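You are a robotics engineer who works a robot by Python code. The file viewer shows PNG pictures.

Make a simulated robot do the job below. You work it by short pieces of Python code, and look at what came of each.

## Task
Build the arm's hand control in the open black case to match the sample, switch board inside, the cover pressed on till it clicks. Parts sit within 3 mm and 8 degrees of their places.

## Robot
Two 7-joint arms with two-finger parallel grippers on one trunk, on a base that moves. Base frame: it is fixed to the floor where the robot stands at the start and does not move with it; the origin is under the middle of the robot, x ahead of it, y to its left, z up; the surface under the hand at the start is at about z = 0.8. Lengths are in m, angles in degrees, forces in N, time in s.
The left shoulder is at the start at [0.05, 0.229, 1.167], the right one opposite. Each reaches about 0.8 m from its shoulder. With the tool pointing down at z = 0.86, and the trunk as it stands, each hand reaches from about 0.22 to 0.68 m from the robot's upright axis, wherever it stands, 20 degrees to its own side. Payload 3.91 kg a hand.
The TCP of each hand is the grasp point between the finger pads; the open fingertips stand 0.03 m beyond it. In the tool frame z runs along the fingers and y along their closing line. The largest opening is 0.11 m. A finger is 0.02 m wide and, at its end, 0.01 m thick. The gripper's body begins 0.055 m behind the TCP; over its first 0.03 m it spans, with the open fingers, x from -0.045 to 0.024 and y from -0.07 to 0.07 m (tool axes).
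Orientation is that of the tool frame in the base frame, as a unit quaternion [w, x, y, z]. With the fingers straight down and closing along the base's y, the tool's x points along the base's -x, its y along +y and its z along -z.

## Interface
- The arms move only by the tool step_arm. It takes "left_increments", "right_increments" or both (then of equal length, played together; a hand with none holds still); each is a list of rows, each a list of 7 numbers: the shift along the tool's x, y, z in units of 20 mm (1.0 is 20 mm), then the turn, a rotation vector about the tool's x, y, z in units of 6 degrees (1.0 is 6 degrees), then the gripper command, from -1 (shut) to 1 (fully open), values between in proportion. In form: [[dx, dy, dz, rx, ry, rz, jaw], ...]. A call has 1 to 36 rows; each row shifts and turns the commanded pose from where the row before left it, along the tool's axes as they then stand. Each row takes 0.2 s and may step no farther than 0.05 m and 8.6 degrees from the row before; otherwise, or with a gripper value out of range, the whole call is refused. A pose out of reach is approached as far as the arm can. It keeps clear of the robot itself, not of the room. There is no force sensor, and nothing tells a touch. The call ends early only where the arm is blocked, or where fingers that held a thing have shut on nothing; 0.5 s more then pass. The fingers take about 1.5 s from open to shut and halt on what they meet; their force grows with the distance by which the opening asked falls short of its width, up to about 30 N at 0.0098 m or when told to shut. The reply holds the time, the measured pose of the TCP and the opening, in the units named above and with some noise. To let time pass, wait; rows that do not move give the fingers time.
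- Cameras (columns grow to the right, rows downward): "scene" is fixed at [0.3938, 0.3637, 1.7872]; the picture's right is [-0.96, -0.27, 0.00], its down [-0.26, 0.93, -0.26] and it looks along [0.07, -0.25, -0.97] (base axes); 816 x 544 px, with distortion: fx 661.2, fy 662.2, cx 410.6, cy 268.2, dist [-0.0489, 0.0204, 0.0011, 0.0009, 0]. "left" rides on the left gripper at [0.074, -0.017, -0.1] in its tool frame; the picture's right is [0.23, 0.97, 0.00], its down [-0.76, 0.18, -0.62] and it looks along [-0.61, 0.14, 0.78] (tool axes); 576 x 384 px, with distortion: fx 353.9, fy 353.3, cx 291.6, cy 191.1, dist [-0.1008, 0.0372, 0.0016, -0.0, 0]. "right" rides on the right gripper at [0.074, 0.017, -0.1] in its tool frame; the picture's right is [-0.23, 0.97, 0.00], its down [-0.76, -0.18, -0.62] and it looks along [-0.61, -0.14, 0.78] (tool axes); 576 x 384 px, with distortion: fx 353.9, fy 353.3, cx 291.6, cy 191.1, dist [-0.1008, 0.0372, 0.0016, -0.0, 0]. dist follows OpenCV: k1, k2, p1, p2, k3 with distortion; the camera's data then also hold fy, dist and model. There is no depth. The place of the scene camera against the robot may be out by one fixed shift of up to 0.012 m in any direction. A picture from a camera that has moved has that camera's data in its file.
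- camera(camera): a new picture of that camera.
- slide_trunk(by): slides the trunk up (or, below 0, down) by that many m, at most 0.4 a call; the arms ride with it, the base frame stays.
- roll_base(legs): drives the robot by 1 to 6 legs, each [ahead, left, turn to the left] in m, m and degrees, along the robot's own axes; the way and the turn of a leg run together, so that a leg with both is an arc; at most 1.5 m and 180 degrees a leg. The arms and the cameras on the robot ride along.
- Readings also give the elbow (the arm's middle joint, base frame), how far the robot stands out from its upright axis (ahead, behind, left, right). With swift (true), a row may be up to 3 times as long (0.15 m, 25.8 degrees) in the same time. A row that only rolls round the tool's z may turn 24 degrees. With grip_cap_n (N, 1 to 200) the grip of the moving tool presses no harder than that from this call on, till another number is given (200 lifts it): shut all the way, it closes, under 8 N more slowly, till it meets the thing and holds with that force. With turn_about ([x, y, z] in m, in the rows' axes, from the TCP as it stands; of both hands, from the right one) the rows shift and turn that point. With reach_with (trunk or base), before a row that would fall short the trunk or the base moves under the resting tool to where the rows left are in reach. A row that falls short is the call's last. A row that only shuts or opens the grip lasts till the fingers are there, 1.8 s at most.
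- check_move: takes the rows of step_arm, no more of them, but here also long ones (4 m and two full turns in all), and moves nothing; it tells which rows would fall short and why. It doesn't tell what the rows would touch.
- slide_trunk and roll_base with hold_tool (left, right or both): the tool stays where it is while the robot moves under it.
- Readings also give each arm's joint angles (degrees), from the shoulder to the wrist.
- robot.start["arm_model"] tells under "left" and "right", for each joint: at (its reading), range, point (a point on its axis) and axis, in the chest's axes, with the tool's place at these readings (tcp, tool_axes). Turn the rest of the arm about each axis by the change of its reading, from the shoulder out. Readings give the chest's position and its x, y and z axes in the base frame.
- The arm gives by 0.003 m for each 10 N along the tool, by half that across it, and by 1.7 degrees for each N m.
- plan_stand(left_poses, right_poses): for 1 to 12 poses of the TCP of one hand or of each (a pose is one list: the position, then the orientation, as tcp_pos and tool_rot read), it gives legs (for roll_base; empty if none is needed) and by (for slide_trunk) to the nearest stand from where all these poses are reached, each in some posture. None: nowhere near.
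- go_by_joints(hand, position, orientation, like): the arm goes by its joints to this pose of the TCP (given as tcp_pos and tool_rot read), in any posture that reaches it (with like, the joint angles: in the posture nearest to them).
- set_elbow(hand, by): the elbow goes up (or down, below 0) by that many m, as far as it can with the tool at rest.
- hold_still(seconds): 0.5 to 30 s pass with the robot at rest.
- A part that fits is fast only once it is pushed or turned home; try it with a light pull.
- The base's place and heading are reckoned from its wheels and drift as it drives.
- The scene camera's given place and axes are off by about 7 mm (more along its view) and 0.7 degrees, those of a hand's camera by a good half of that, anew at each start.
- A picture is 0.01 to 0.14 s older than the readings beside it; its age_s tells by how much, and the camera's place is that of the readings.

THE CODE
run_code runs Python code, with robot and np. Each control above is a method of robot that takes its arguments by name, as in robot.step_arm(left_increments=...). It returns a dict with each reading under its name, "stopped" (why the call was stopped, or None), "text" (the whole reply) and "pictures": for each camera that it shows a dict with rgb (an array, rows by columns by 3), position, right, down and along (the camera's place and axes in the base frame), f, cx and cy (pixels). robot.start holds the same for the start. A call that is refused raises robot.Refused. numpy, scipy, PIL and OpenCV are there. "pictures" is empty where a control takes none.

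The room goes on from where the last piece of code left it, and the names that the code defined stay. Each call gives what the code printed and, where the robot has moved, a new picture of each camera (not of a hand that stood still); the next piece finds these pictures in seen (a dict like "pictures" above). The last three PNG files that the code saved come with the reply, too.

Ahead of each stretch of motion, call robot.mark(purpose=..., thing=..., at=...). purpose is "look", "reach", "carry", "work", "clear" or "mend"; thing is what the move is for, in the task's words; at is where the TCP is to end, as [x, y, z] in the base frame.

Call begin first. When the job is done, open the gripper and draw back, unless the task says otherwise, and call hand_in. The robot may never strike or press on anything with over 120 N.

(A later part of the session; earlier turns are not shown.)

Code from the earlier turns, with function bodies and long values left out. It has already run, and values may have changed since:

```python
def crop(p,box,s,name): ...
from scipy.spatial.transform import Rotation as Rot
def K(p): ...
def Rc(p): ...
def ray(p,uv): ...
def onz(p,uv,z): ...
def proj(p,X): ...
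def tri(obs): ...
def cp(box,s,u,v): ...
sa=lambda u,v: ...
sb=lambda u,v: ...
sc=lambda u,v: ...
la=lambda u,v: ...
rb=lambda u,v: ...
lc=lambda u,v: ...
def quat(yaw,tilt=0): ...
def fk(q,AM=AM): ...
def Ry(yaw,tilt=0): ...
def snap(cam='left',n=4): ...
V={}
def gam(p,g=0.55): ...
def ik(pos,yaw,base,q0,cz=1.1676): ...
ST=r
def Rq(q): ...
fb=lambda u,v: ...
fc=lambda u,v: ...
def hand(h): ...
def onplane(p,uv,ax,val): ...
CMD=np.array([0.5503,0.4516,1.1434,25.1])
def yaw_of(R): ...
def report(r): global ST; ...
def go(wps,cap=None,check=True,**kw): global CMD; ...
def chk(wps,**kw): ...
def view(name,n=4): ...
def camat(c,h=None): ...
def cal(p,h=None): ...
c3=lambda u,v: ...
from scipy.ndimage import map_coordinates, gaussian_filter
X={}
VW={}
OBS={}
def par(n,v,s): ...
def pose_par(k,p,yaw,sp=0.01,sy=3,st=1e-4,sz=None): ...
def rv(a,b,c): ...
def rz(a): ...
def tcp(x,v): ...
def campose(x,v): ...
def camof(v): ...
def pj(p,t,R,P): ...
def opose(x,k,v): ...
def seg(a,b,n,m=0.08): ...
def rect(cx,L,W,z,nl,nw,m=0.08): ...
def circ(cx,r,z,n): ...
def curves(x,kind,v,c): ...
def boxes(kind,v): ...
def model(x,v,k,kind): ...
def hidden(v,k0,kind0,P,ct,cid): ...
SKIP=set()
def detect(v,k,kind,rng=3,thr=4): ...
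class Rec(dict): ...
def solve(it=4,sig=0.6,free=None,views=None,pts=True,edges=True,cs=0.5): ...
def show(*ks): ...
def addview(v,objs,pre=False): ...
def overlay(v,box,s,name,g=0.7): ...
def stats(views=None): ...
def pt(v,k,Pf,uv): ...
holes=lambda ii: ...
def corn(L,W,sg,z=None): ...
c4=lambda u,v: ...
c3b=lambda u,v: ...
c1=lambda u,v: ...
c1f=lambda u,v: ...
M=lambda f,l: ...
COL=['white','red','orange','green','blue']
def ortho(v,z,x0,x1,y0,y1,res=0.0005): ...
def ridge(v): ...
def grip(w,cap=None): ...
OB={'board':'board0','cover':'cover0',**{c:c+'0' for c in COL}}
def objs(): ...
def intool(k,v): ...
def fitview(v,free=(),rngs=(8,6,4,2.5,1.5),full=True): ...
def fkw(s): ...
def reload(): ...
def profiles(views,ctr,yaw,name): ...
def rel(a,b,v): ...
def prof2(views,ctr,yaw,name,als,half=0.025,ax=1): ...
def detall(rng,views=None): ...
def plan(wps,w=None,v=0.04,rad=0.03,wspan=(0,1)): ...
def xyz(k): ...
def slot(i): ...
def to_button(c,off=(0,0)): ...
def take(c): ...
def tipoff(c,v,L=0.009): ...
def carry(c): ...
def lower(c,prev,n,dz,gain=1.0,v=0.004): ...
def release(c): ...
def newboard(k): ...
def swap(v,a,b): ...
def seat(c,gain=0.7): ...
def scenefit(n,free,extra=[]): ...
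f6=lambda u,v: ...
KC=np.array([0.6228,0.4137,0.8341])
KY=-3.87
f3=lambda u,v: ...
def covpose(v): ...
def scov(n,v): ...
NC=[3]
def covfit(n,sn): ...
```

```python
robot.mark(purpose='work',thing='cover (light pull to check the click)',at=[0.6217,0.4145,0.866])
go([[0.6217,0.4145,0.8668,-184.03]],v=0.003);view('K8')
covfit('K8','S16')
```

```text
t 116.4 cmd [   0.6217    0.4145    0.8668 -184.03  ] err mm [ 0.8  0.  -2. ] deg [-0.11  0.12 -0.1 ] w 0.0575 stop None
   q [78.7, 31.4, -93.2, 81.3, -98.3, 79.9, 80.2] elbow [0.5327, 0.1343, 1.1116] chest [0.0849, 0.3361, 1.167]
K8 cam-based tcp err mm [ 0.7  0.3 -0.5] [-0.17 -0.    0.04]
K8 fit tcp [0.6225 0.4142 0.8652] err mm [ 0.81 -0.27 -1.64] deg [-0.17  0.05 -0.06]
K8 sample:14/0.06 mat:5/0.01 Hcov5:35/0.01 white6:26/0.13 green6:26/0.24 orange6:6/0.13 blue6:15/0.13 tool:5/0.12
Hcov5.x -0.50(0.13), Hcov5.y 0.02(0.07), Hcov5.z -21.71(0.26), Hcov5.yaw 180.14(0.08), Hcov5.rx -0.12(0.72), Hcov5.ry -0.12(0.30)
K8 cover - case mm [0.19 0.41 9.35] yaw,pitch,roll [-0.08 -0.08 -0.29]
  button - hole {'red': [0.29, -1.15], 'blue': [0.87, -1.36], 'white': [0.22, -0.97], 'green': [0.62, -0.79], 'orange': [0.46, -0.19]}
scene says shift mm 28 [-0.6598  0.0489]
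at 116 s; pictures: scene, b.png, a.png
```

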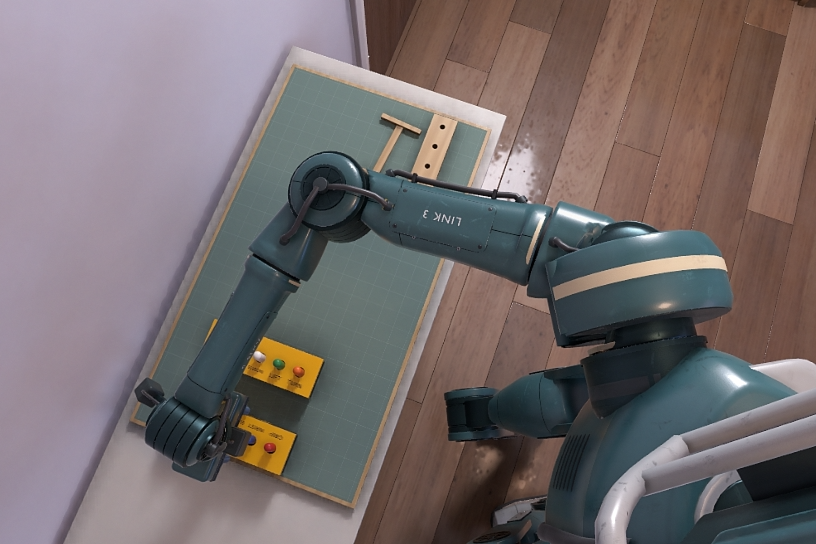

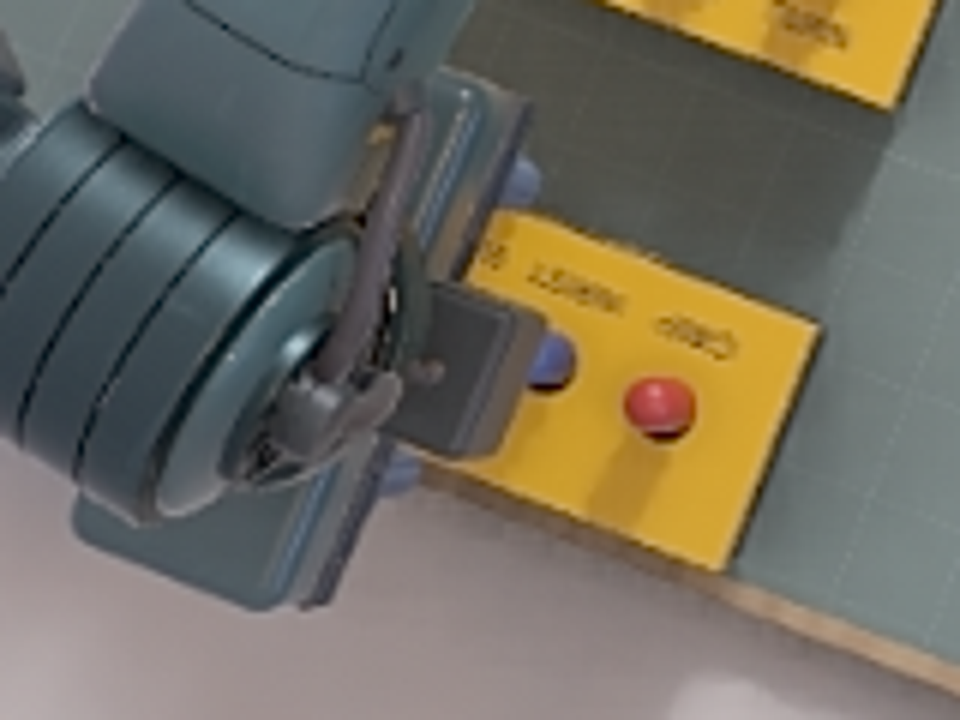

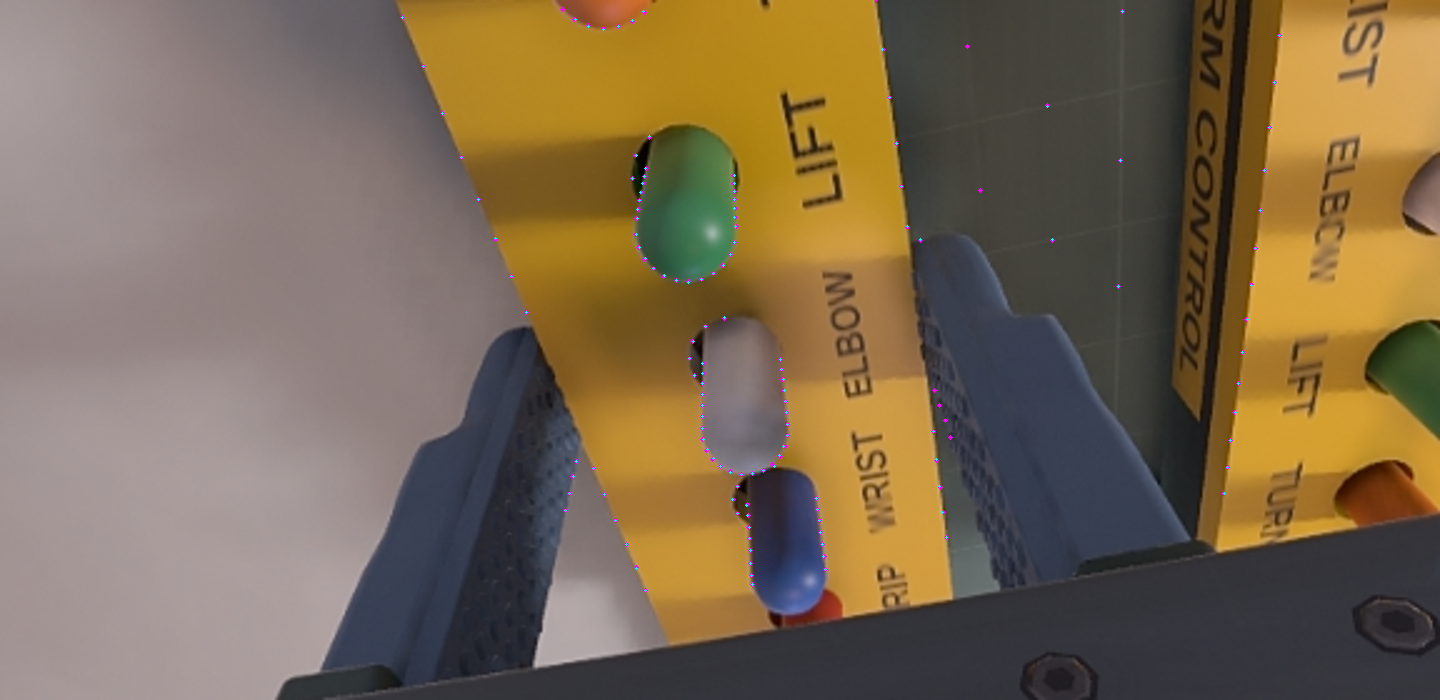

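```python
go([[0.6217,0.4143,0.8697,-184.03]],v=0.002);view('K9')
covfit('K9','S17')
```

```text
t 117.1 cmd [   0.6217    0.4143    0.8697 -184.03  ] err mm [ 2.  -0.2  0.2] deg [ 0.    0.11 -0.21] w 0.0575 stop None
   q [79.0, 31.7, -93.0, 81.7, -98.1, 80.1, 80.3] elbow [0.5329, 0.1338, 1.1163] chest [0.0848, 0.3361, 1.1672]
K9 cam-based tcp err mm [ 0.8 -1.7  0.1] [-0.03  0.12 -0.2 ]
K9 fit tcp [0.6225 0.4136 0.8691] err mm [ 0.76 -0.68 -0.63] deg [ 0.01  0.07 -0.11]
K9 sample:14/0.12 mat:6/0.12 Hcov6:33/0.02 white6:24/0.18 green6:24/0.13 orange6:5/0.16 blue6:17/0.40 tool:5/0.12
Hcov6.x -0.49(0.15), Hcov6.y 0.04(0.08), Hcov6.z -21.80(0.27), Hcov6.yaw 180.16(0.08), Hcov6.rx 0.11(0.77), Hcov6.ry -0.11(0.30)
K9 cover - case mm [ 0.12 -0.15 13.17] yaw,pitch,roll [-0.12 -0.04  0.11]
  button - hole {'red': [0.35, -0.69], 'blue': [0.94, -0.88], 'white': [0.29, -0.47], 'green': [0.69, -0.26], 'orange': [0.53, 0.35]}
scene says shift mm 27 [-0.6874 -0.1341]
at 117 s; pictures: scene, right, b.png, a.png
```

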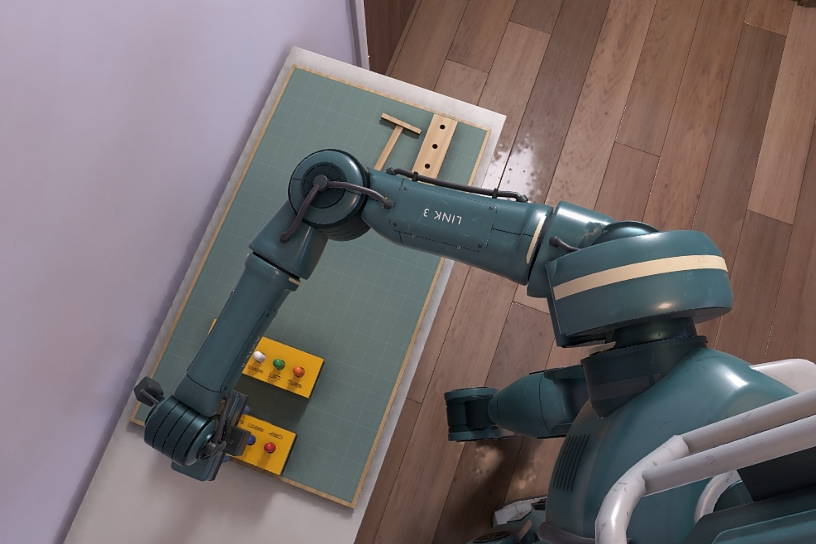

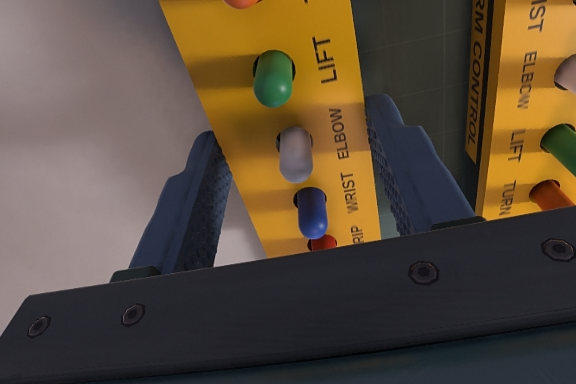

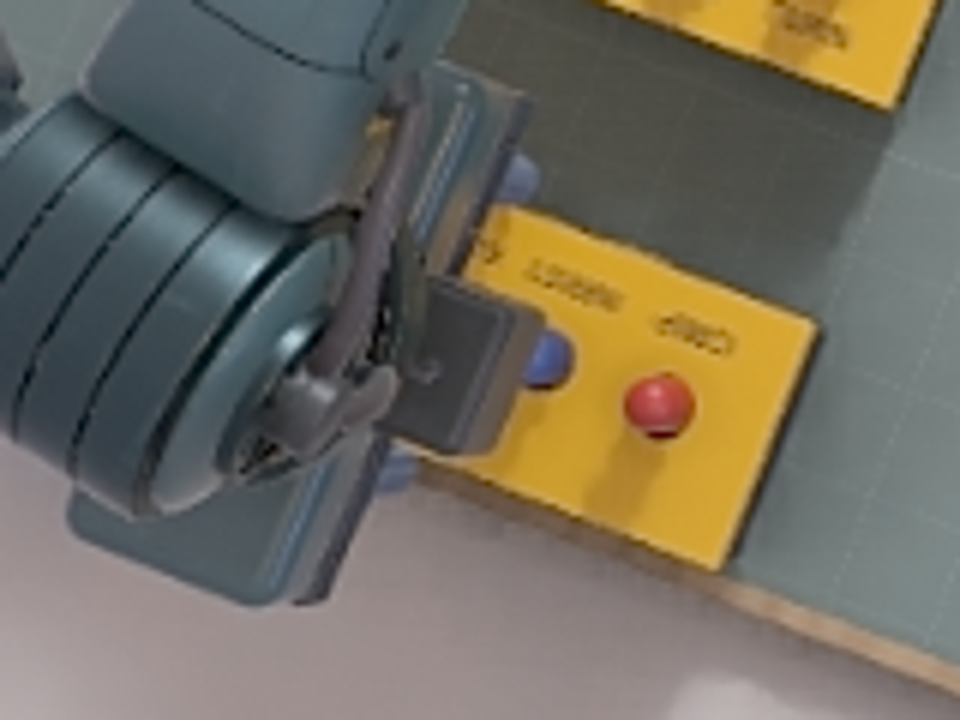

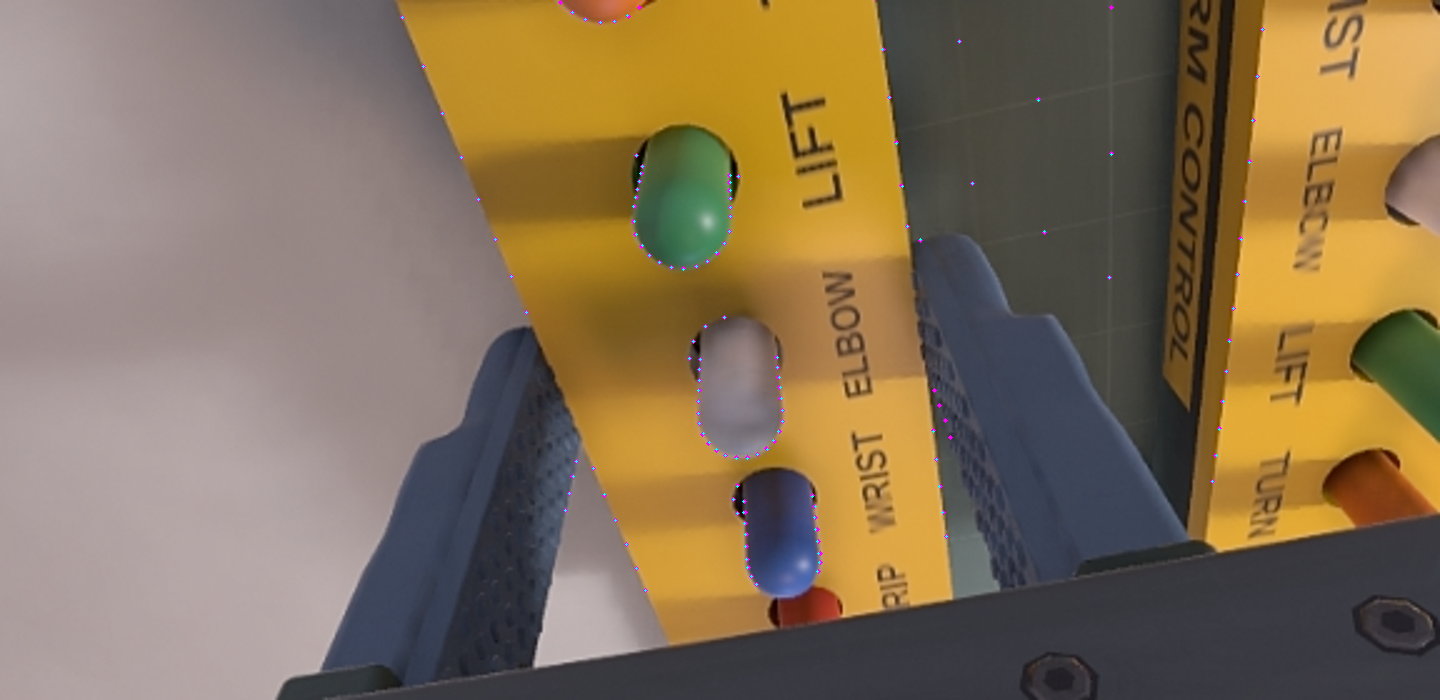

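```python
robot.mark(purpose='work',thing='cover (lift clear and press home again)',at=[0.6216,0.4144,0.864])
go([[0.6216,0.4144,0.8790,-184.0]],v=0.004)
go([[0.6216,0.4144,0.8635,-184.0]],v=0.0025);view('K10');covfit('K10','S18')
t,R=opose(X,OB['cover'],'K10')
if t[2]-KC[2]<0.0098:
    go([[0.6216,0.4144,0.8505,-184.0]],v=0.002);view('K11');covfit('K11','S19')
```

```text
t 118.3 cmd [   0.6216    0.4144    0.879  -184.    ] err mm [ 0.5  0.5 -0.1] deg [ 0.    0.11 -0.13] w 0.0575 stop None
   q [79.8, 31.8, -92.5, 82.1, -97.6, 81.1, 80.4] elbow [0.5355, 0.1339, 1.1183] chest [0.0849, 0.3361, 1.1672]
t 120.0 cmd [   0.6216    0.4144    0.8635 -184.    ] err mm [0.3 0.5 0.9] deg [ 0.01  0.23 -0.13] w 0.0575 stop None
   q [78.4, 31.4, -93.0, 81.1, -98.4, 79.7, 80.0] elbow [0.5316, 0.1339, 1.1102] chest [0.0846, 0.336, 1.1673]
K10 cam-based tcp err mm [ 0.  -0.9  1.3] [-0.1   0.1  -0.11]
K10 fit tcp [0.6229 0.414  0.8643] err mm [ 1.28 -0.39  0.82] deg [-0.05  0.14 -0.09]
K10 sample:14/0.12 mat:5/0.10 Hcov7:36/0.02 white6:25/0.13 green6:26/0.19 orange6:7/0.12 blue6:13/0.26 tool:5/0.12
Hcov7.x -0.49(0.12), Hcov7.y 0.03(0.07), Hcov7.z -21.74(0.24), Hcov7.yaw 180.15(0.09), Hcov7.rx -0.04(0.66), Hcov7.ry -0.11(0.31)
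K10 cover - case mm [0.51 0.22 8.48] yaw,pitch,roll [-0.07  0.02 -0.1 ]
  button - hole {'red': [-0.02, -0.98], 'blue': [0.56, -1.2], 'white': [-0.09, -0.82], 'green': [0.31, -0.63], 'orange': [0.15, -0.04]}
scene says shift mm 28 [-0.6926  0.0881]
t 121.7 cmd [   0.6216    0.4144    0.8505 -184.    ] err mm [ 1.3 -0.1 13.5] deg [-0.11  0.   -0.13] w 0.0575 stop None
   q [78.2, 31.2, -92.9, 80.6, -98.6, 79.5, 79.8] elbow [0.5326, 0.1347, 1.1096] chest [0.0825, 0.3349, 1.1666]
K11 cam-based tcp err mm [-0.2 -1.1 13.6] [-0.03 -0.07 -0.13]
K11 fit tcp [0.6225 0.4139 0.8636] err mm [ 0.94 -0.49 13.14] deg [-0.01 -0.05 -0.1 ]
K11 sample:14/0.13 mat:5/0.13 Hcov8:34/0.02 white6:28/0.13 green6:28/0.19 orange6:7/0.11 blue6:15/0.38 tool:5/0.12
Hcov8.x -0.50(0.14), Hcov8.y 0.03(0.07), Hcov8.z -21.72(0.26), Hcov8.yaw 180.15(0.09), Hcov8.rx -0.09(0.73), Hcov8.ry -0.04(0.31)
K11 cover - case mm [0.26 0.14 7.82] yaw,pitch,roll [-0.07 -0.09 -0.1 ]
  button - hole {'red': [0.21, -0.9], 'blue': [0.79, -1.11], 'white': [0.14, -0.73], 'green': [0.54, -0.55], 'orange': [0.38, 0.05]}
scene says shift mm 28 [-0.5665  0.1536]
at 122 s; pictures: scene, right, b.png, a.png
```

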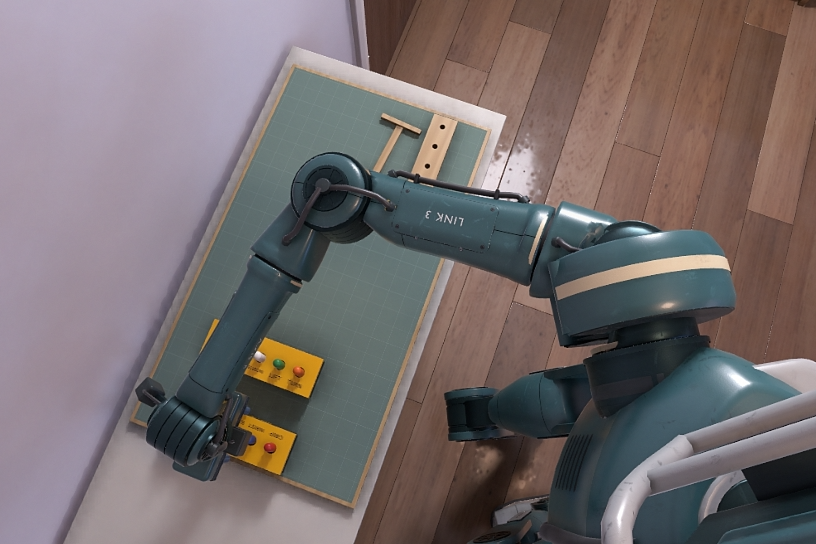

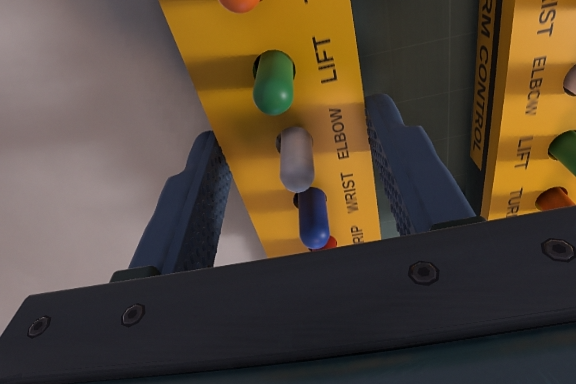

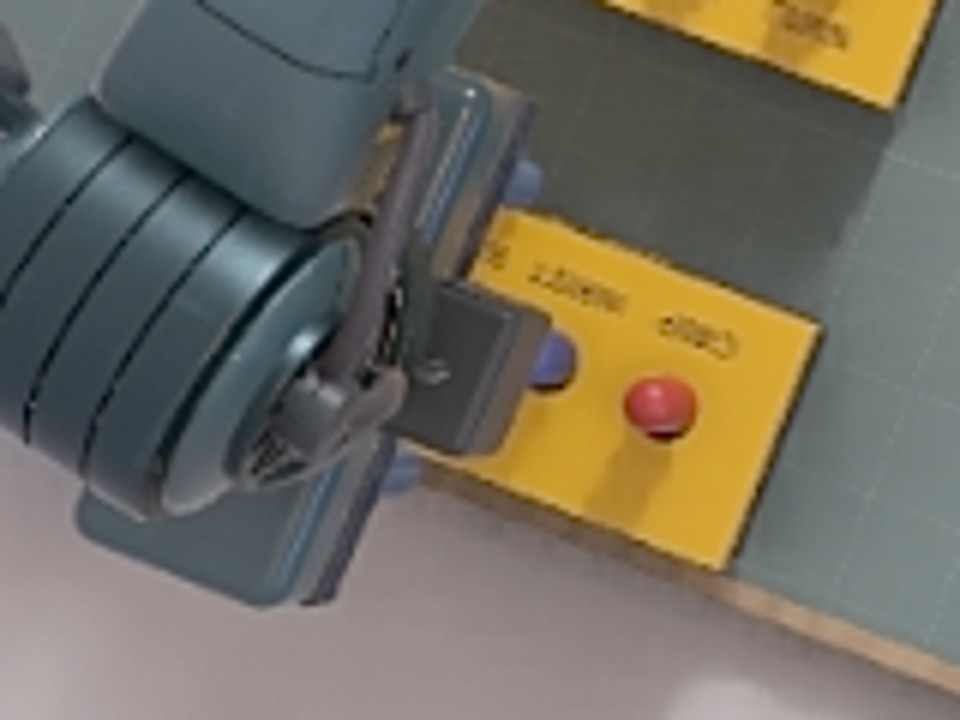

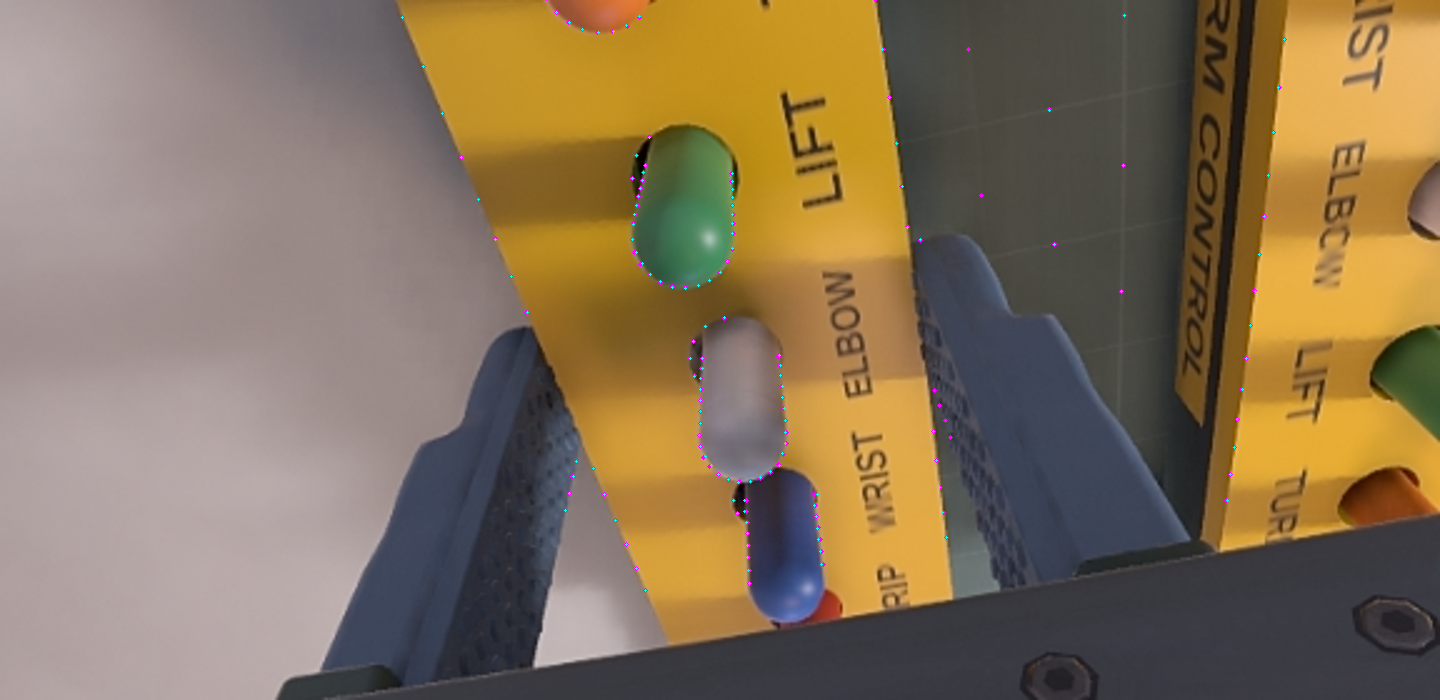

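```python
robot.mark(purpose='work',thing='cover (light pull to check the click)',at=[0.6216,0.4144,0.866])
go([[0.6216,0.4144,0.8668,-184.0]],v=0.003);view('K12')
covfit('K12','S20')
```

```text
t 123.2 cmd [   0.6216    0.4144    0.8668 -184.    ] err mm [ 0.5  0.4 -1.3] deg [-0.23  0.01 -0.13] w 0.0575 stop None
   q [78.5, 31.5, -92.8, 81.4, -98.5, 80.0, 80.2] elbow [0.5308, 0.1315, 1.1123] chest [0.0849, 0.3359, 1.1672]
K12 cam-based tcp err mm [ 0.5 -0.1 -1.8] [-0.14 -0.02 -0.17]
K12 fit tcp [0.6225 0.4138 0.8654] err mm [ 0.93 -0.61 -1.37] deg [-0.13 -0.   -0.1 ]
K12 sample:14/0.12 mat:5/0.13 Hcov9:35/0.01 white6:25/0.14 green6:26/0.23 orange6:6/0.18 blue6:15/0.37 tool:5/0.11
Hcov9.x -0.49(0.13), Hcov9.y 0.02(0.07), Hcov9.z -21.75(0.26), Hcov9.yaw 180.15(0.08), Hcov9.rx -0.05(0.73), Hcov9.ry -0.05(0.30)
K12 cover - case mm [ 0.22 -0.01  9.58] yaw,pitch,roll [-0.08 -0.07 -0.18]
  button - hole {'red': [0.26, -0.74], 'blue': [0.84, -0.95], 'white': [0.19, -0.57], 'green': [0.59, -0.38], 'orange': [0.43, 0.21]}
scene says shift mm 28 [-0.6369  0.1307]
at 123 s; pictures: scene, b.png, a.png
```

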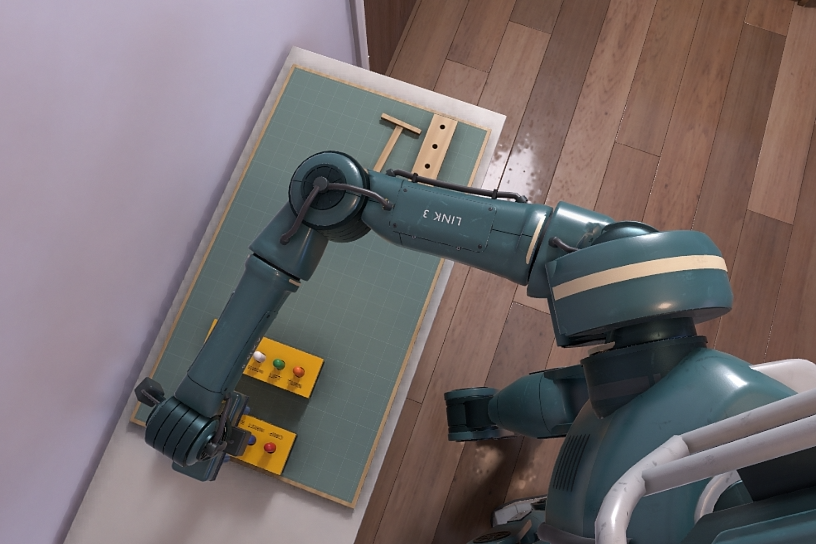

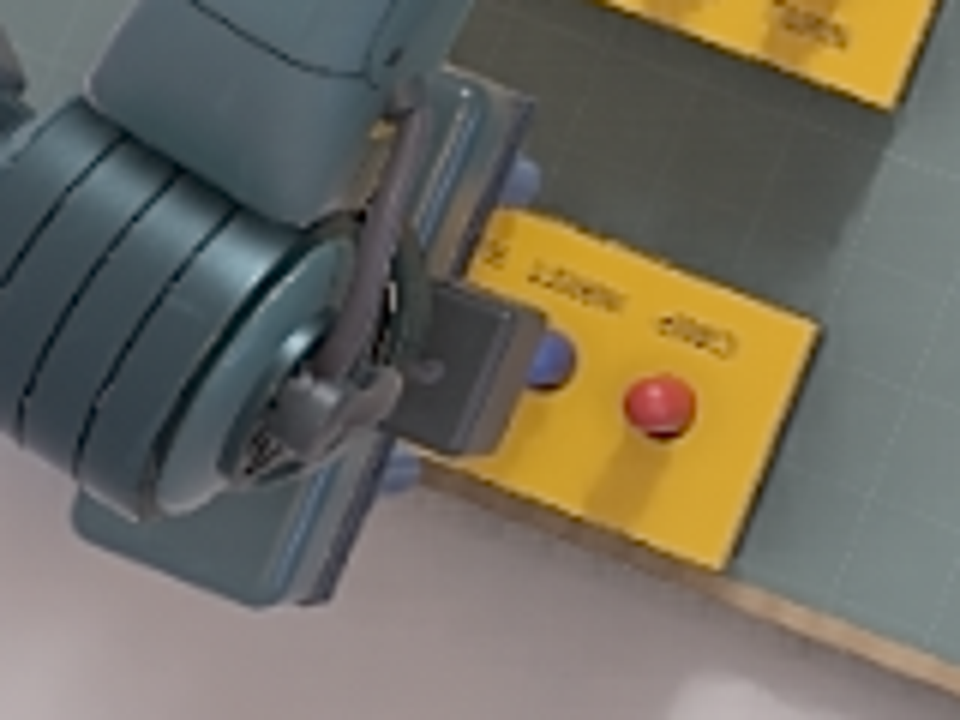

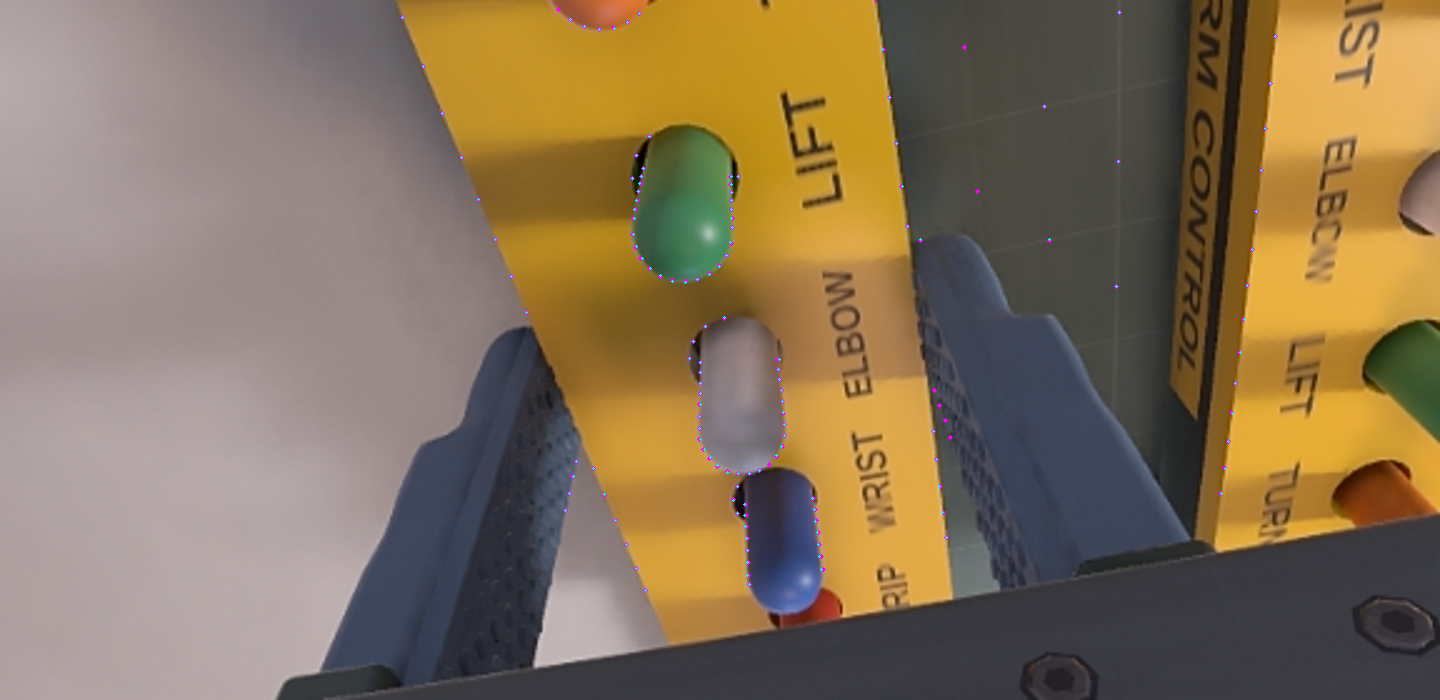

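```python
def shift(a,b,box):
    x0,y0,x1,y1=box;A=gaussian_filter(V[a]['img'].mean(-1),1.0);B=gaussian_filter(V[b]['img'].mean(-1),1.0)
    A=A-gaussian_filter(A,4);B=B-gaussian_filter(B,4);yy,xx=np.mgrid[y0:y1,x0:x1];gy,gx=np.gradient(A);d=np.zeros(2)
    J=np.c_[gx[yy,xx].ravel(),gy[yy,xx].ravel(),A[yy,xx].ravel()]
    for i in range(15):
        r=(map_coordinates(B,[yy+d[1],xx+d[0]],order=3,mode='nearest')-A[yy,xx]).ravel();d-=np.linalg.lstsq(J,r,rcond=None)[0][:2]
    return d
TB=(590,380,808,536)
for s,k in zip(['S12','S13','S14','S15','S16','S17','S18','S19','S20'],['K4','K5','K6','K7','K8','K9','K10','K11','K12']):
    t,_=tcp(X,k);print(k,'cmd',V[k]['cmd'][2].round(4),'z',t[2].round(4),'err',((t[2]-V[k]['cmd'][2])*1000).round(2),'trunk px',shift('S13',s,TB),'table px',shift('S13',s,(340,30,520,130)))
print('board')
for s,k in zip(['S2','S3','S4','S5'],['R8','R9','R10','R13']):
    t,_=tcp(X,k);print(k,'err',((t[2]-V[k]['cmd'][2])*1000).round(2),shift('S2',s,TB))
```

```text
K4 cmd 0.91 z 0.9091 err -0.88 trunk px [ 0.0276 -0.0172] table px [-0.0016 -0.0004]
K5 cmd 0.8765 z 0.8761 err -0.4 trunk px [0. 0.] table px [0. 0.]
K6 cmd 0.8655 z 0.866 err 0.5 trunk px [0.3986 0.0318] table px [-0.0002  0.0006]
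K7 cmd 0.856 z 0.8638 err 7.79 trunk px [ 2.5713 -0.0749] table px [-0.0021  0.0002]
K8 cmd 0.8668 z 0.8652 err -1.64 trunk px [-0.3411 -0.0924] table px [-0.002   0.0018]
K9 cmd 0.8697 z 0.8691 err -0.63 trunk px [-0.1923  0.0548] table px [-0.0022  0.0022]
K10 cmd 0.8635 z 0.8643 err 0.82 trunk px [ 0.3922 -0.0032] table px [-0.0029  0.0016]
K11 cmd 0.8505 z 0.8636 err 13.14 trunk px [ 4.5798 -0.1169] table px [-0.0053  0.0042]
K12 cmd 0.8668 z 0.8654 err -1.37 trunk px [-0.3099  0.0365] table px [-0.0049  0.0051]
board
R8 err 0.34 [0. 0.]
R9 err 3.62 [1.3979 0.0535]
R10 err -1.32 [-0.0143 -0.1441]
R13 err 0.08 [ 0.2683 -0.0737]
at 123 s; pictures: none, as the robot has not moved
```

```python
KN=[12];ROWS=[]
def probe():
    KN[0]+=1;n='K%d'%KN[0];s='SK%d'%KN[0];SKIP.update({(n,'case',i) for i in range(12)});view(n);fitview(n,full=False);V[s]=snap('scene');t,R=opose(X,OB['cover'],n)
    ROWS.append('%s cmd %.4f cover-case %s ypr %s force N %.1f'%(n,CMD[2],((t-KC)*1000).round(2),(Rot.from_matrix(R).as_euler('ZYX',degrees=True)-[KY,0,0]).round(2),shift('S13',s,TB)[0]*10));return t[2]-KC[2]
robot.mark(purpose='work',thing='cover (lift clear and press home again)',at=[0.6216,0.4144,0.864])
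go([[0.6216,0.4144,0.8870,-184.0]],v=0.005);probe()
go([[0.6215,0.4143,0.8620,-184.0]],v=0.003);h=probe()
if h<0.0098:
    go([[0.6215,0.4143,0.8535,-184.0]],v=0.002);probe()
    robot.mark(purpose='work',thing='cover (light pull to check the click)',at=[0.6215,0.4143,0.864])
    go([[0.6215,0.4143,0.8648,-184.0]],v=0.002);probe()
print('\n'.join(ROWS))
```

```text
t 124.6 cmd [   0.6216    0.4144    0.887  -184.    ] err mm [ 1.3  0.6 -1.1] deg [-0.23  0.01 -0.13] w 0.0575 stop None
   q [80.3, 32.1, -91.9, 82.6, -97.3, 82.1, 80.5] elbow [0.5361, 0.1303, 1.1208] chest [0.0849, 0.3359, 1.1673]
K13 cam-based tcp err mm [ 1.3 -0.9 -0.8] [-0.13  0.01 -0.17]
K13 fit tcp [0.6231 0.414  0.8858] err mm [ 1.53 -0.43 -1.17] deg [-0.12  0.   -0.17]
K13 sample:15/0.10 mat:6/0.09 Hcov9:45/0.12 white6:10/0.32 green6:8/0.28 blue6:9/0.15 tool:5/0.14
t 126.6 cmd [   0.6215    0.4143    0.862  -184.    ] err mm [1.2 0.3 1.2] deg [-0.11  0.   -0.13] w 0.0575 stop None
   q [78.1, 31.4, -92.7, 81.2, -98.7, 79.8, 80.1] elbow [0.5315, 0.1339, 1.1118] chest [0.0844, 0.3358, 1.1674]
K14 cam-based tcp err mm [ 0.8 -1.6  2.3] [-0.05  0.08 -0.13]
K14 fit tcp [0.6225 0.4137 0.8637] err mm [ 1.04 -0.57  1.66] deg [-0.04  0.07 -0.11]
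K14 sample:14/0.12 mat:5/0.14 Hcov9:33/0.00 white6:28/0.14 green6:28/0.26 orange6:7/0.13 blue6:15/0.36 tool:5/0.12
t 127.8 cmd [   0.6215    0.4143    0.8535 -184.    ] err mm [1.1 0.3 9.6] deg [-0.12 -0.11 -0.13] w 0.0575 stop None
   q [78.0, 31.3, -92.6, 80.9, -99.0, 79.8, 80.0] elbow [0.5329, 0.1324, 1.1096] chest [0.0831, 0.3351, 1.1679]
K15 cam-based tcp err mm [-0.2 -0.6 10.5] [-0.08 -0.14 -0.14]
K15 fit tcp [0.6224 0.4138 0.8636] err mm [ 0.91 -0.55 10.11] deg [-0.06 -0.14 -0.11]
K15 sample:14/0.12 mat:5/0.14 Hcov9:33/0.12 white6:28/0.14 green6:28/0.23 orange6:6/0.19 blue6:15/0.37 tool:5/0.12
t 129.1 cmd [   0.6215    0.4143    0.8648 -184.    ] err mm [ 1.3  0.3 -1.6] deg [-0.11  0.   -0.13] w 0.0575 stop None
   q [78.1, 31.5, -92.5, 81.3, -98.8, 79.9, 80.1] elbow [0.5309, 0.1329, 1.1121] chest [0.0853, 0.3356, 1.167]
K16 cam-based tcp err mm [ 0.9 -0.8 -0.4] [-0.1   0.03 -0.08]
K16 fit tcp [0.6225 0.4137 0.8637] err mm [ 1.   -0.56 -1.14] deg [-0.02  0.01 -0.09]
K16 sample:14/0.13 mat:5/0.13 Hcov9:33/0.00 white6:28/0.14 green6:28/0.24 orange6:7/0.15 blue6:15/0.36 tool:5/0.12
K13 cmd 0.8870 cover-case [ 0.81  0.17 29.98] ypr [-0.15 -0.06 -0.17] force N -2.0
K14 cmd 0.8620 cover-case [ 0.2  -0.04  7.81] ypr [-0.08  0.01 -0.1 ] force N 4.2
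K15 cmd 0.8535 cover-case [ 0.14 -0.03  7.76] ypr [-0.09 -0.2  -0.1 ] force N 30.6
K16 cmd 0.8648 cover-case [ 0.18 -0.03  7.81] ypr [-0.07 -0.05 -0.08] force N 2.8
at 129 s; pictures: scene
```

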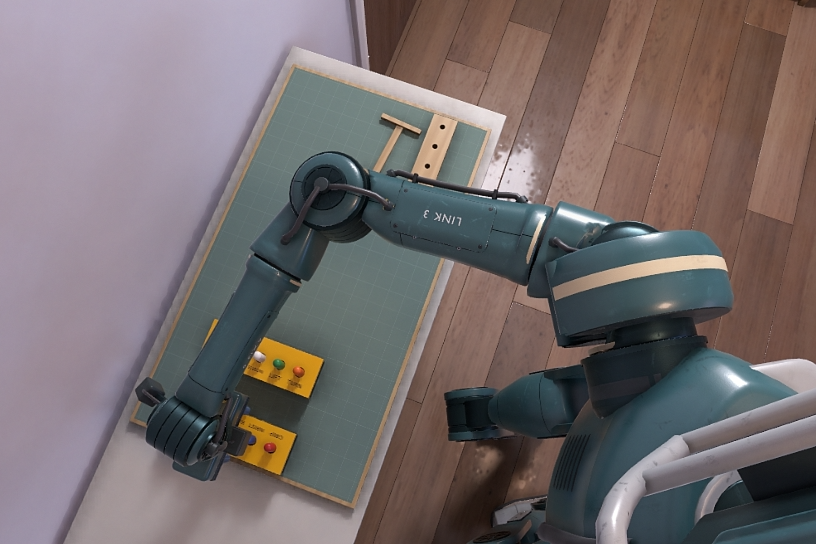

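```python
go([[0.6215,0.4143,0.8658,-184.0]],v=0.001);probe()
print('\n'.join(ROWS))
```

```text
t 129.7 cmd [   0.6215    0.4143    0.8658 -184.    ] err mm [ 1.1  0.2 -0.2] deg [-0.23  0.12 -0.24] w 0.0575 stop None
   q [78.2, 31.5, -92.5, 81.3, -98.7, 80.0, 80.1] elbow [0.5309, 0.1329, 1.1121] chest [0.0854, 0.3356, 1.1672]
K17 cam-based tcp err mm [ 0.9 -2.5 -0.8] [-0.07  0.05 -0.15]
K17 fit tcp [0.6225 0.4137 0.8646] err mm [ 0.98 -0.63 -1.22] deg [-0.04  0.06 -0.12]
K17 sample:14/0.11 mat:5/0.23 Hcov9:34/0.06 white6:26/0.12 green6:26/0.24 orange6:6/0.20 blue6:14/0.35 tool:5/0.12
K13 cmd 0.8870 cover-case [ 0.81  0.17 29.98] ypr [-0.15 -0.06 -0.17] force N -2.0
K14 cmd 0.8620 cover-case [ 0.2  -0.04  7.81] ypr [-0.08  0.01 -0.1 ] force N 4.2
K15 cmd 0.8535 cover-case [ 0.14 -0.03  7.76] ypr [-0.09 -0.2  -0.1 ] force N 30.6
K16 cmd 0.8648 cover-case [ 0.18 -0.03  7.81] ypr [-0.07 -0.05 -0.08] force N 2.8
K17 cmd 0.8658 cover-case [ 0.14 -0.1   8.73] ypr [-0.1 -0.  -0.1] force N 1.6
at 130 s; pictures: scene
```

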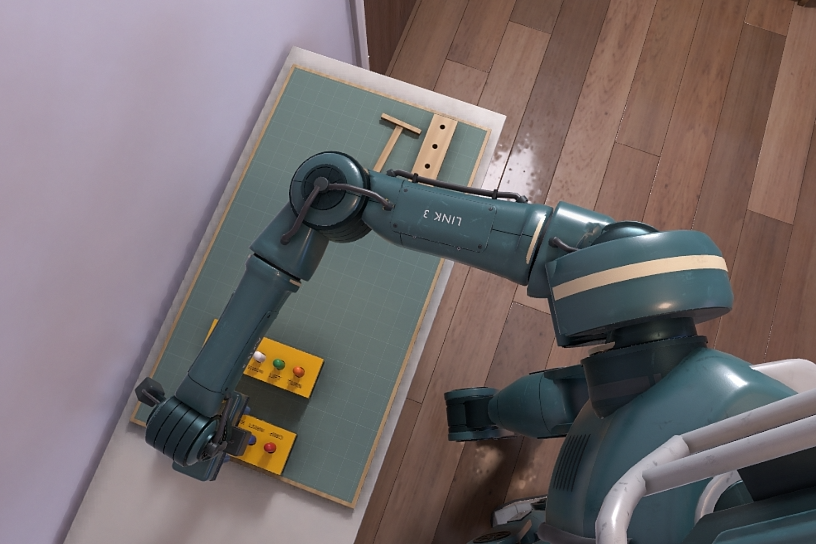

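```python
robot.mark(purpose='work',thing='cover (set home, then press on its top)',at=[0.6215,0.4143,0.872])
go([[0.6215,0.4143,0.8622,-184.0]],v=0.002);probe();nb='K%d'%KN[0]
grip(0.066)
NW=[1]
def probew():
    KN[0]+=1;NW[0]+=1;n='K%d'%KN[0];s='SK%d'%KN[0];k='cover%d'%NW[0];SKIP.update({(n,'case',i) for i in range(12)});view(n)
    pose_par(k,KC+[0.0002,0,0.0078],KY,sp=0.001,sy=0.5,st=0.003,sz=0.001);OB['cover']=k
    fitview(n,free=[k],full=False,rngs=(5,3,2,1.5));V[s]=snap('scene');t,R=opose(X,k,n)
    ROWS.append('%s cmd %.4f FREE cover-case %s ypr %s force N %.1f'%(n,CMD[2],((t-KC)*1000).round(2),(Rot.from_matrix(R).as_euler('ZYX',degrees=True)-[KY,0,0]).round(2),shift('S13',s,TB)[0]*10));overlay(n,(0,0,576,280),2.5,'a.png',0.8);return n
na=probew();print('\n'.join(ROWS))
crop(np.clip(128+4*(V[na]['img']-V[nb]['img']),0,255).astype(np.uint8),(0,0,576,280),2.5,'b.png')
```

```text
t 130.4 cmd [   0.6215    0.4143    0.8622 -184.    ] err mm [0.7 0.6 2.5] deg [-0.11  0.   -0.24] w 0.0575 stop None
   q [78.0, 31.4, -92.5, 81.1, -98.8, 79.9, 80.0] elbow [0.5316, 0.1338, 1.1095] chest [0.0851, 0.3355, 1.1673]
K18 cam-based tcp err mm [ 0.3 -0.6  2.3] [ 0.    0.08 -0.04]
K18 fit tcp [0.6228 0.4139 0.8639] err mm [ 1.27 -0.41  1.71] deg [-0.03  0.04 -0.1 ]
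K18 sample:14/0.18 mat:5/0.13 Hcov9:35/0.00 white6:26/0.13 green6:26/0.24 orange6:7/0.14 blue6:13/0.27 tool:5/0.12
t 130.9 cmd [   0.6215    0.4143    0.8622 -184.    ] err mm [ 1.8 -0.4 -1.3] deg [-0.11  0.   -0.24] w 0.0662 stop None
   q [77.8, 31.4, -92.7, 81.0, -99.0, 79.6, 80.0] elbow [0.5337, 0.1331, 1.1075] chest [0.0854, 0.3356, 1.1671]
K19 cam-based tcp err mm [ 0.4 -1.2 -1. ] [-0.05  0.05 -0.2 ]
K19 fit tcp [0.6228 0.4138 0.8604] err mm [ 1.33 -0.47 -1.78] deg [-0.02  0.02 -0.13]
K19 sample:13/0.24 mat:4/0.25 cover2:43/0.02 white6:28/0.13 green6:28/0.25 orange6:7/0.24 blue6:13/0.37 tool:23/0.13
K13 cmd 0.8870 cover-case [ 0.81  0.17 29.98] ypr [-0.15 -0.06 -0.17] force N -2.0
K14 cmd 0.8620 cover-case [ 0.2  -0.04  7.81] ypr [-0.08  0.01 -0.1 ] force N 4.2
K15 cmd 0.8535 cover-case [ 0.14 -0.03  7.76] ypr [-0.09 -0.2  -0.1 ] force N 30.6
K16 cmd 0.8648 cover-case [ 0.18 -0.03  7.81] ypr [-0.07 -0.05 -0.08] force N 2.8
K17 cmd 0.8658 cover-case [ 0.14 -0.1   8.73] ypr [-0.1 -0.  -0.1] force N 1.6
K18 cmd 0.8622 cover-case [0.44 0.12 8.06] ypr [-0.07 -0.01 -0.09] force N 7.4
K19 cmd 0.8622 FREE cover-case [0.21 0.03 7.31] ypr [-0.11  0.02 -0.  ] force N -5.0
at 131 s; pictures: scene, right, a.png, b.png
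```

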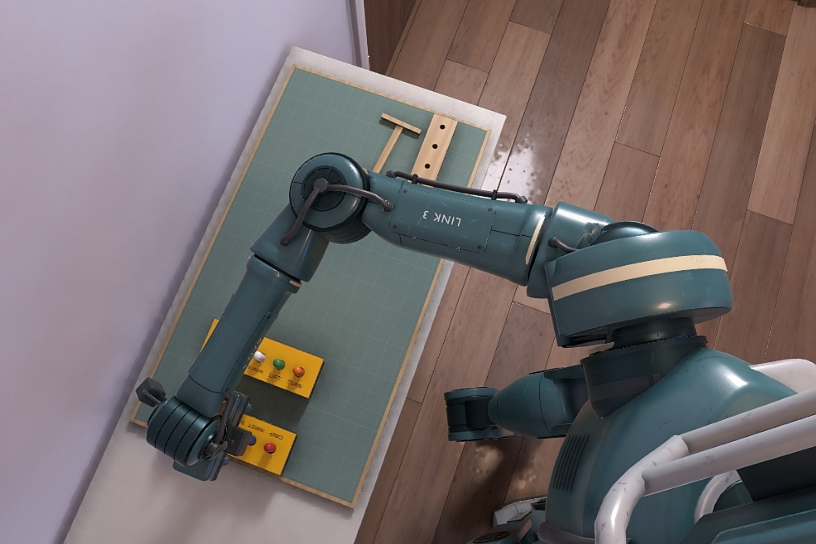

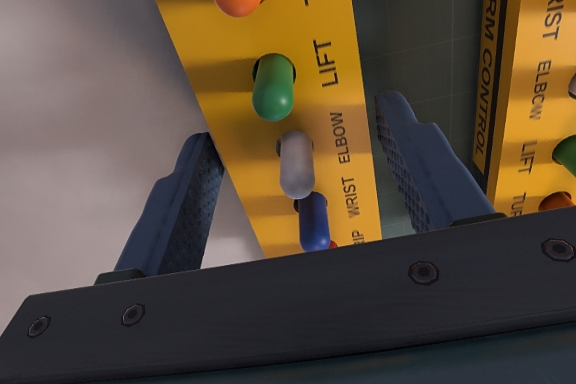

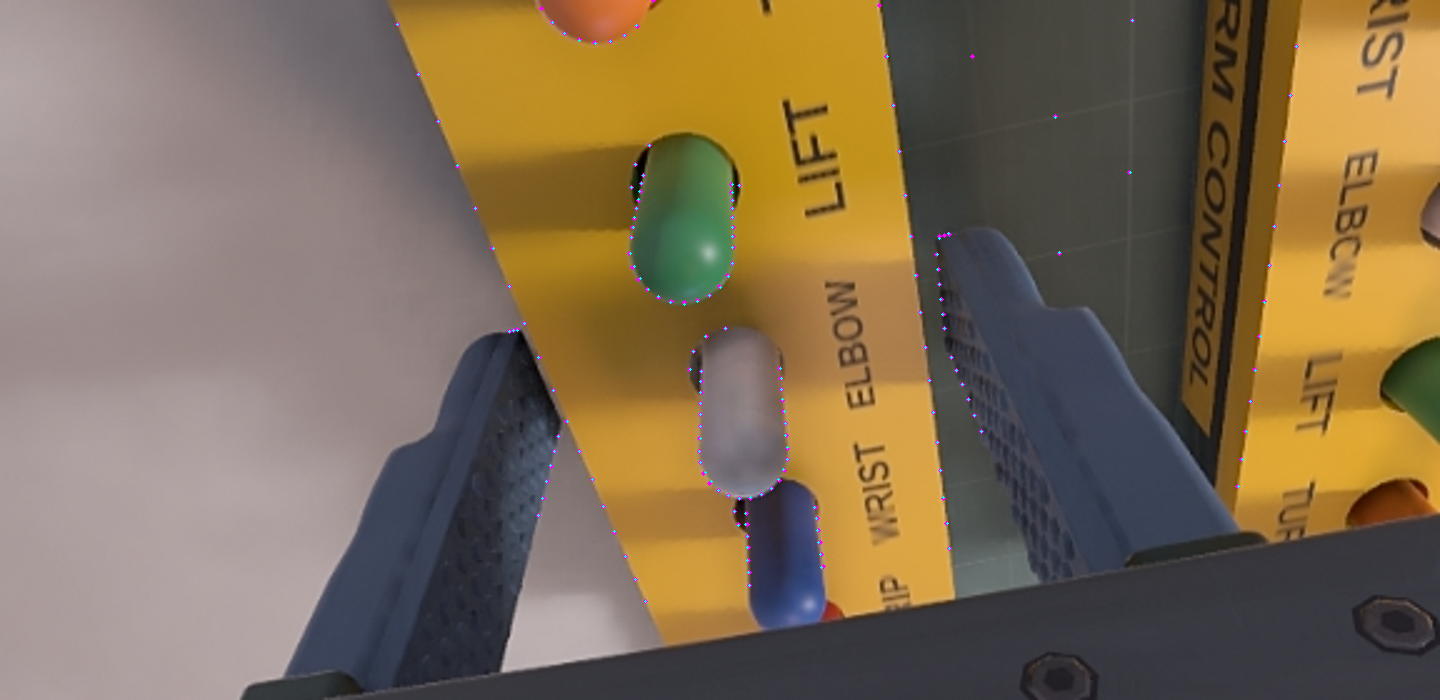

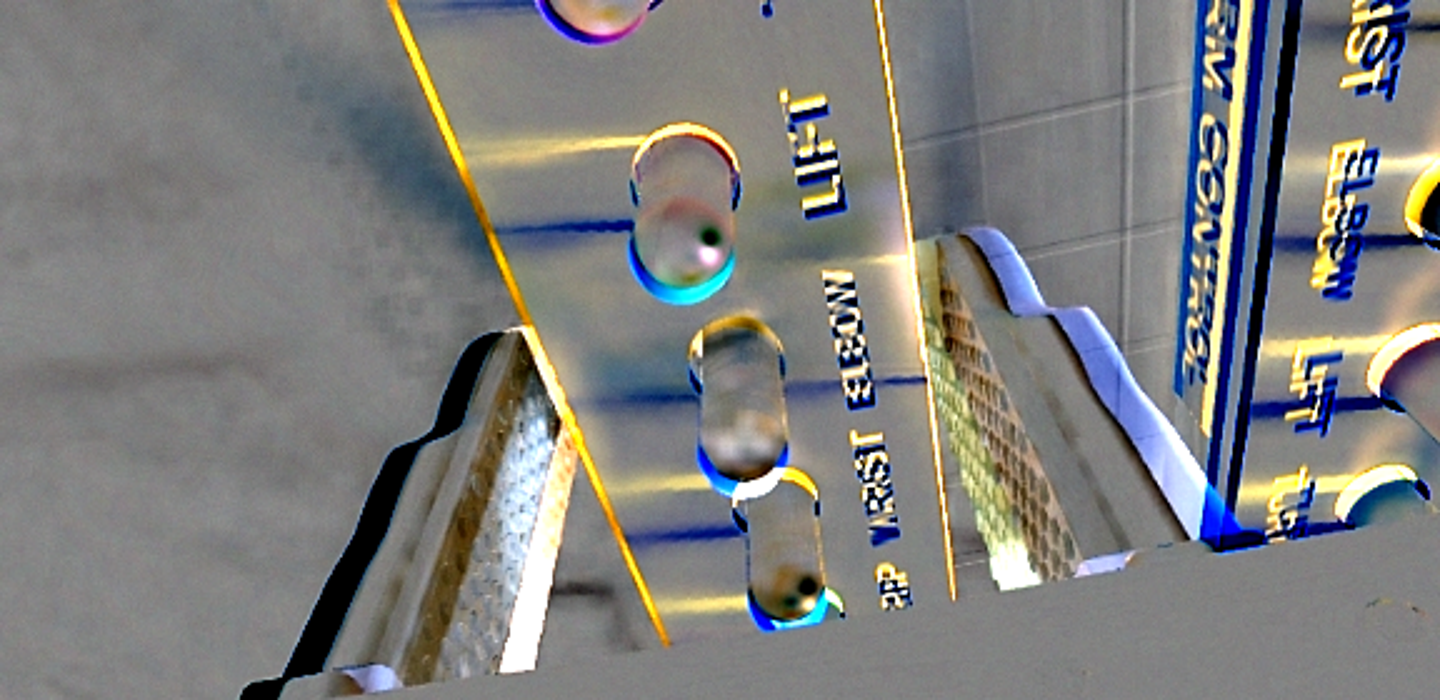

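```python
go([[0.6215,0.4143,0.8800,-184.0]],v=0.008)
go([[0.6215,0.4143,0.8780,-184.0]],v=0.0005,w=0.028,wspan=(0,0.5))
assert abs(ST['right_gripper_width']-0.028)<0.003
robot.mark(purpose='work',thing='cover (press on till it clicks)',at=[0.6215,0.4143,0.872])
go([[0.6215,0.4143,0.8600,-184.0]],v=0.0025);probew();print('\n'.join(ROWS[-3:]))
```

```text
t 132.0 cmd [   0.6215    0.4143    0.88   -184.    ] err mm [ 2.9  0.6 -1.3] deg [-0.11  0.   -0.24] w 0.0662 stop None
   q [79.4, 31.8, -91.8, 82.0, -98.0, 81.5, 80.3] elbow [0.5315, 0.131, 1.1156] chest [0.0855, 0.3356, 1.1672]
t 133.5 cmd [   0.6215    0.4143    0.878  -184.    ] err mm [1.1 0.1 0.4] deg [-0.11  0.   -0.24] w 0.0282 stop None
   q [79.2, 32.0, -91.9, 82.2, -98.1, 81.3, 80.3] elbow [0.5312, 0.1306, 1.1156] chest [0.0854, 0.3356, 1.1672]
t 135.3 cmd [   0.6215    0.4143    0.86   -184.    ] err mm [ 0.5  0.8 11.8] deg [-0.   -0.11 -0.24] w 0.0282 stop None
   q [78.5, 31.5, -92.0, 81.2, -98.5, 80.7, 79.9] elbow [0.5334, 0.1337, 1.113] chest [0.0839, 0.3351, 1.168]
K20 cam-based tcp err mm [ 1.3 -1.8 12. ] [-0.03 -0.05 -0.14]
K20 fit tcp [0.6228 0.4135 0.8716] err mm [ 1.33 -0.78 11.62] deg [ 0.03 -0.04 -0.14]
K20 sample:15/0.13 mat:8/0.19 cover3:26/0.03 white6:28/0.14 green6:28/0.11 orange6:5/0.16 blue6:23/0.36 tool:6/0.06
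K18 cmd 0.8622 cover-case [0.44 0.12 8.06] ypr [-0.07 -0.01 -0.09] force N 7.4
K19 cmd 0.8622 FREE cover-case [0.21 0.03 7.31] ypr [-0.11  0.02 -0.  ] force N -5.0
K20 cmd 0.8600 FREE cover-case [0.21 0.03 7.3 ] ypr [-0.12  0.02 -0.01] force N 38.1
at 135 s; pictures: scene, right, a.png
```

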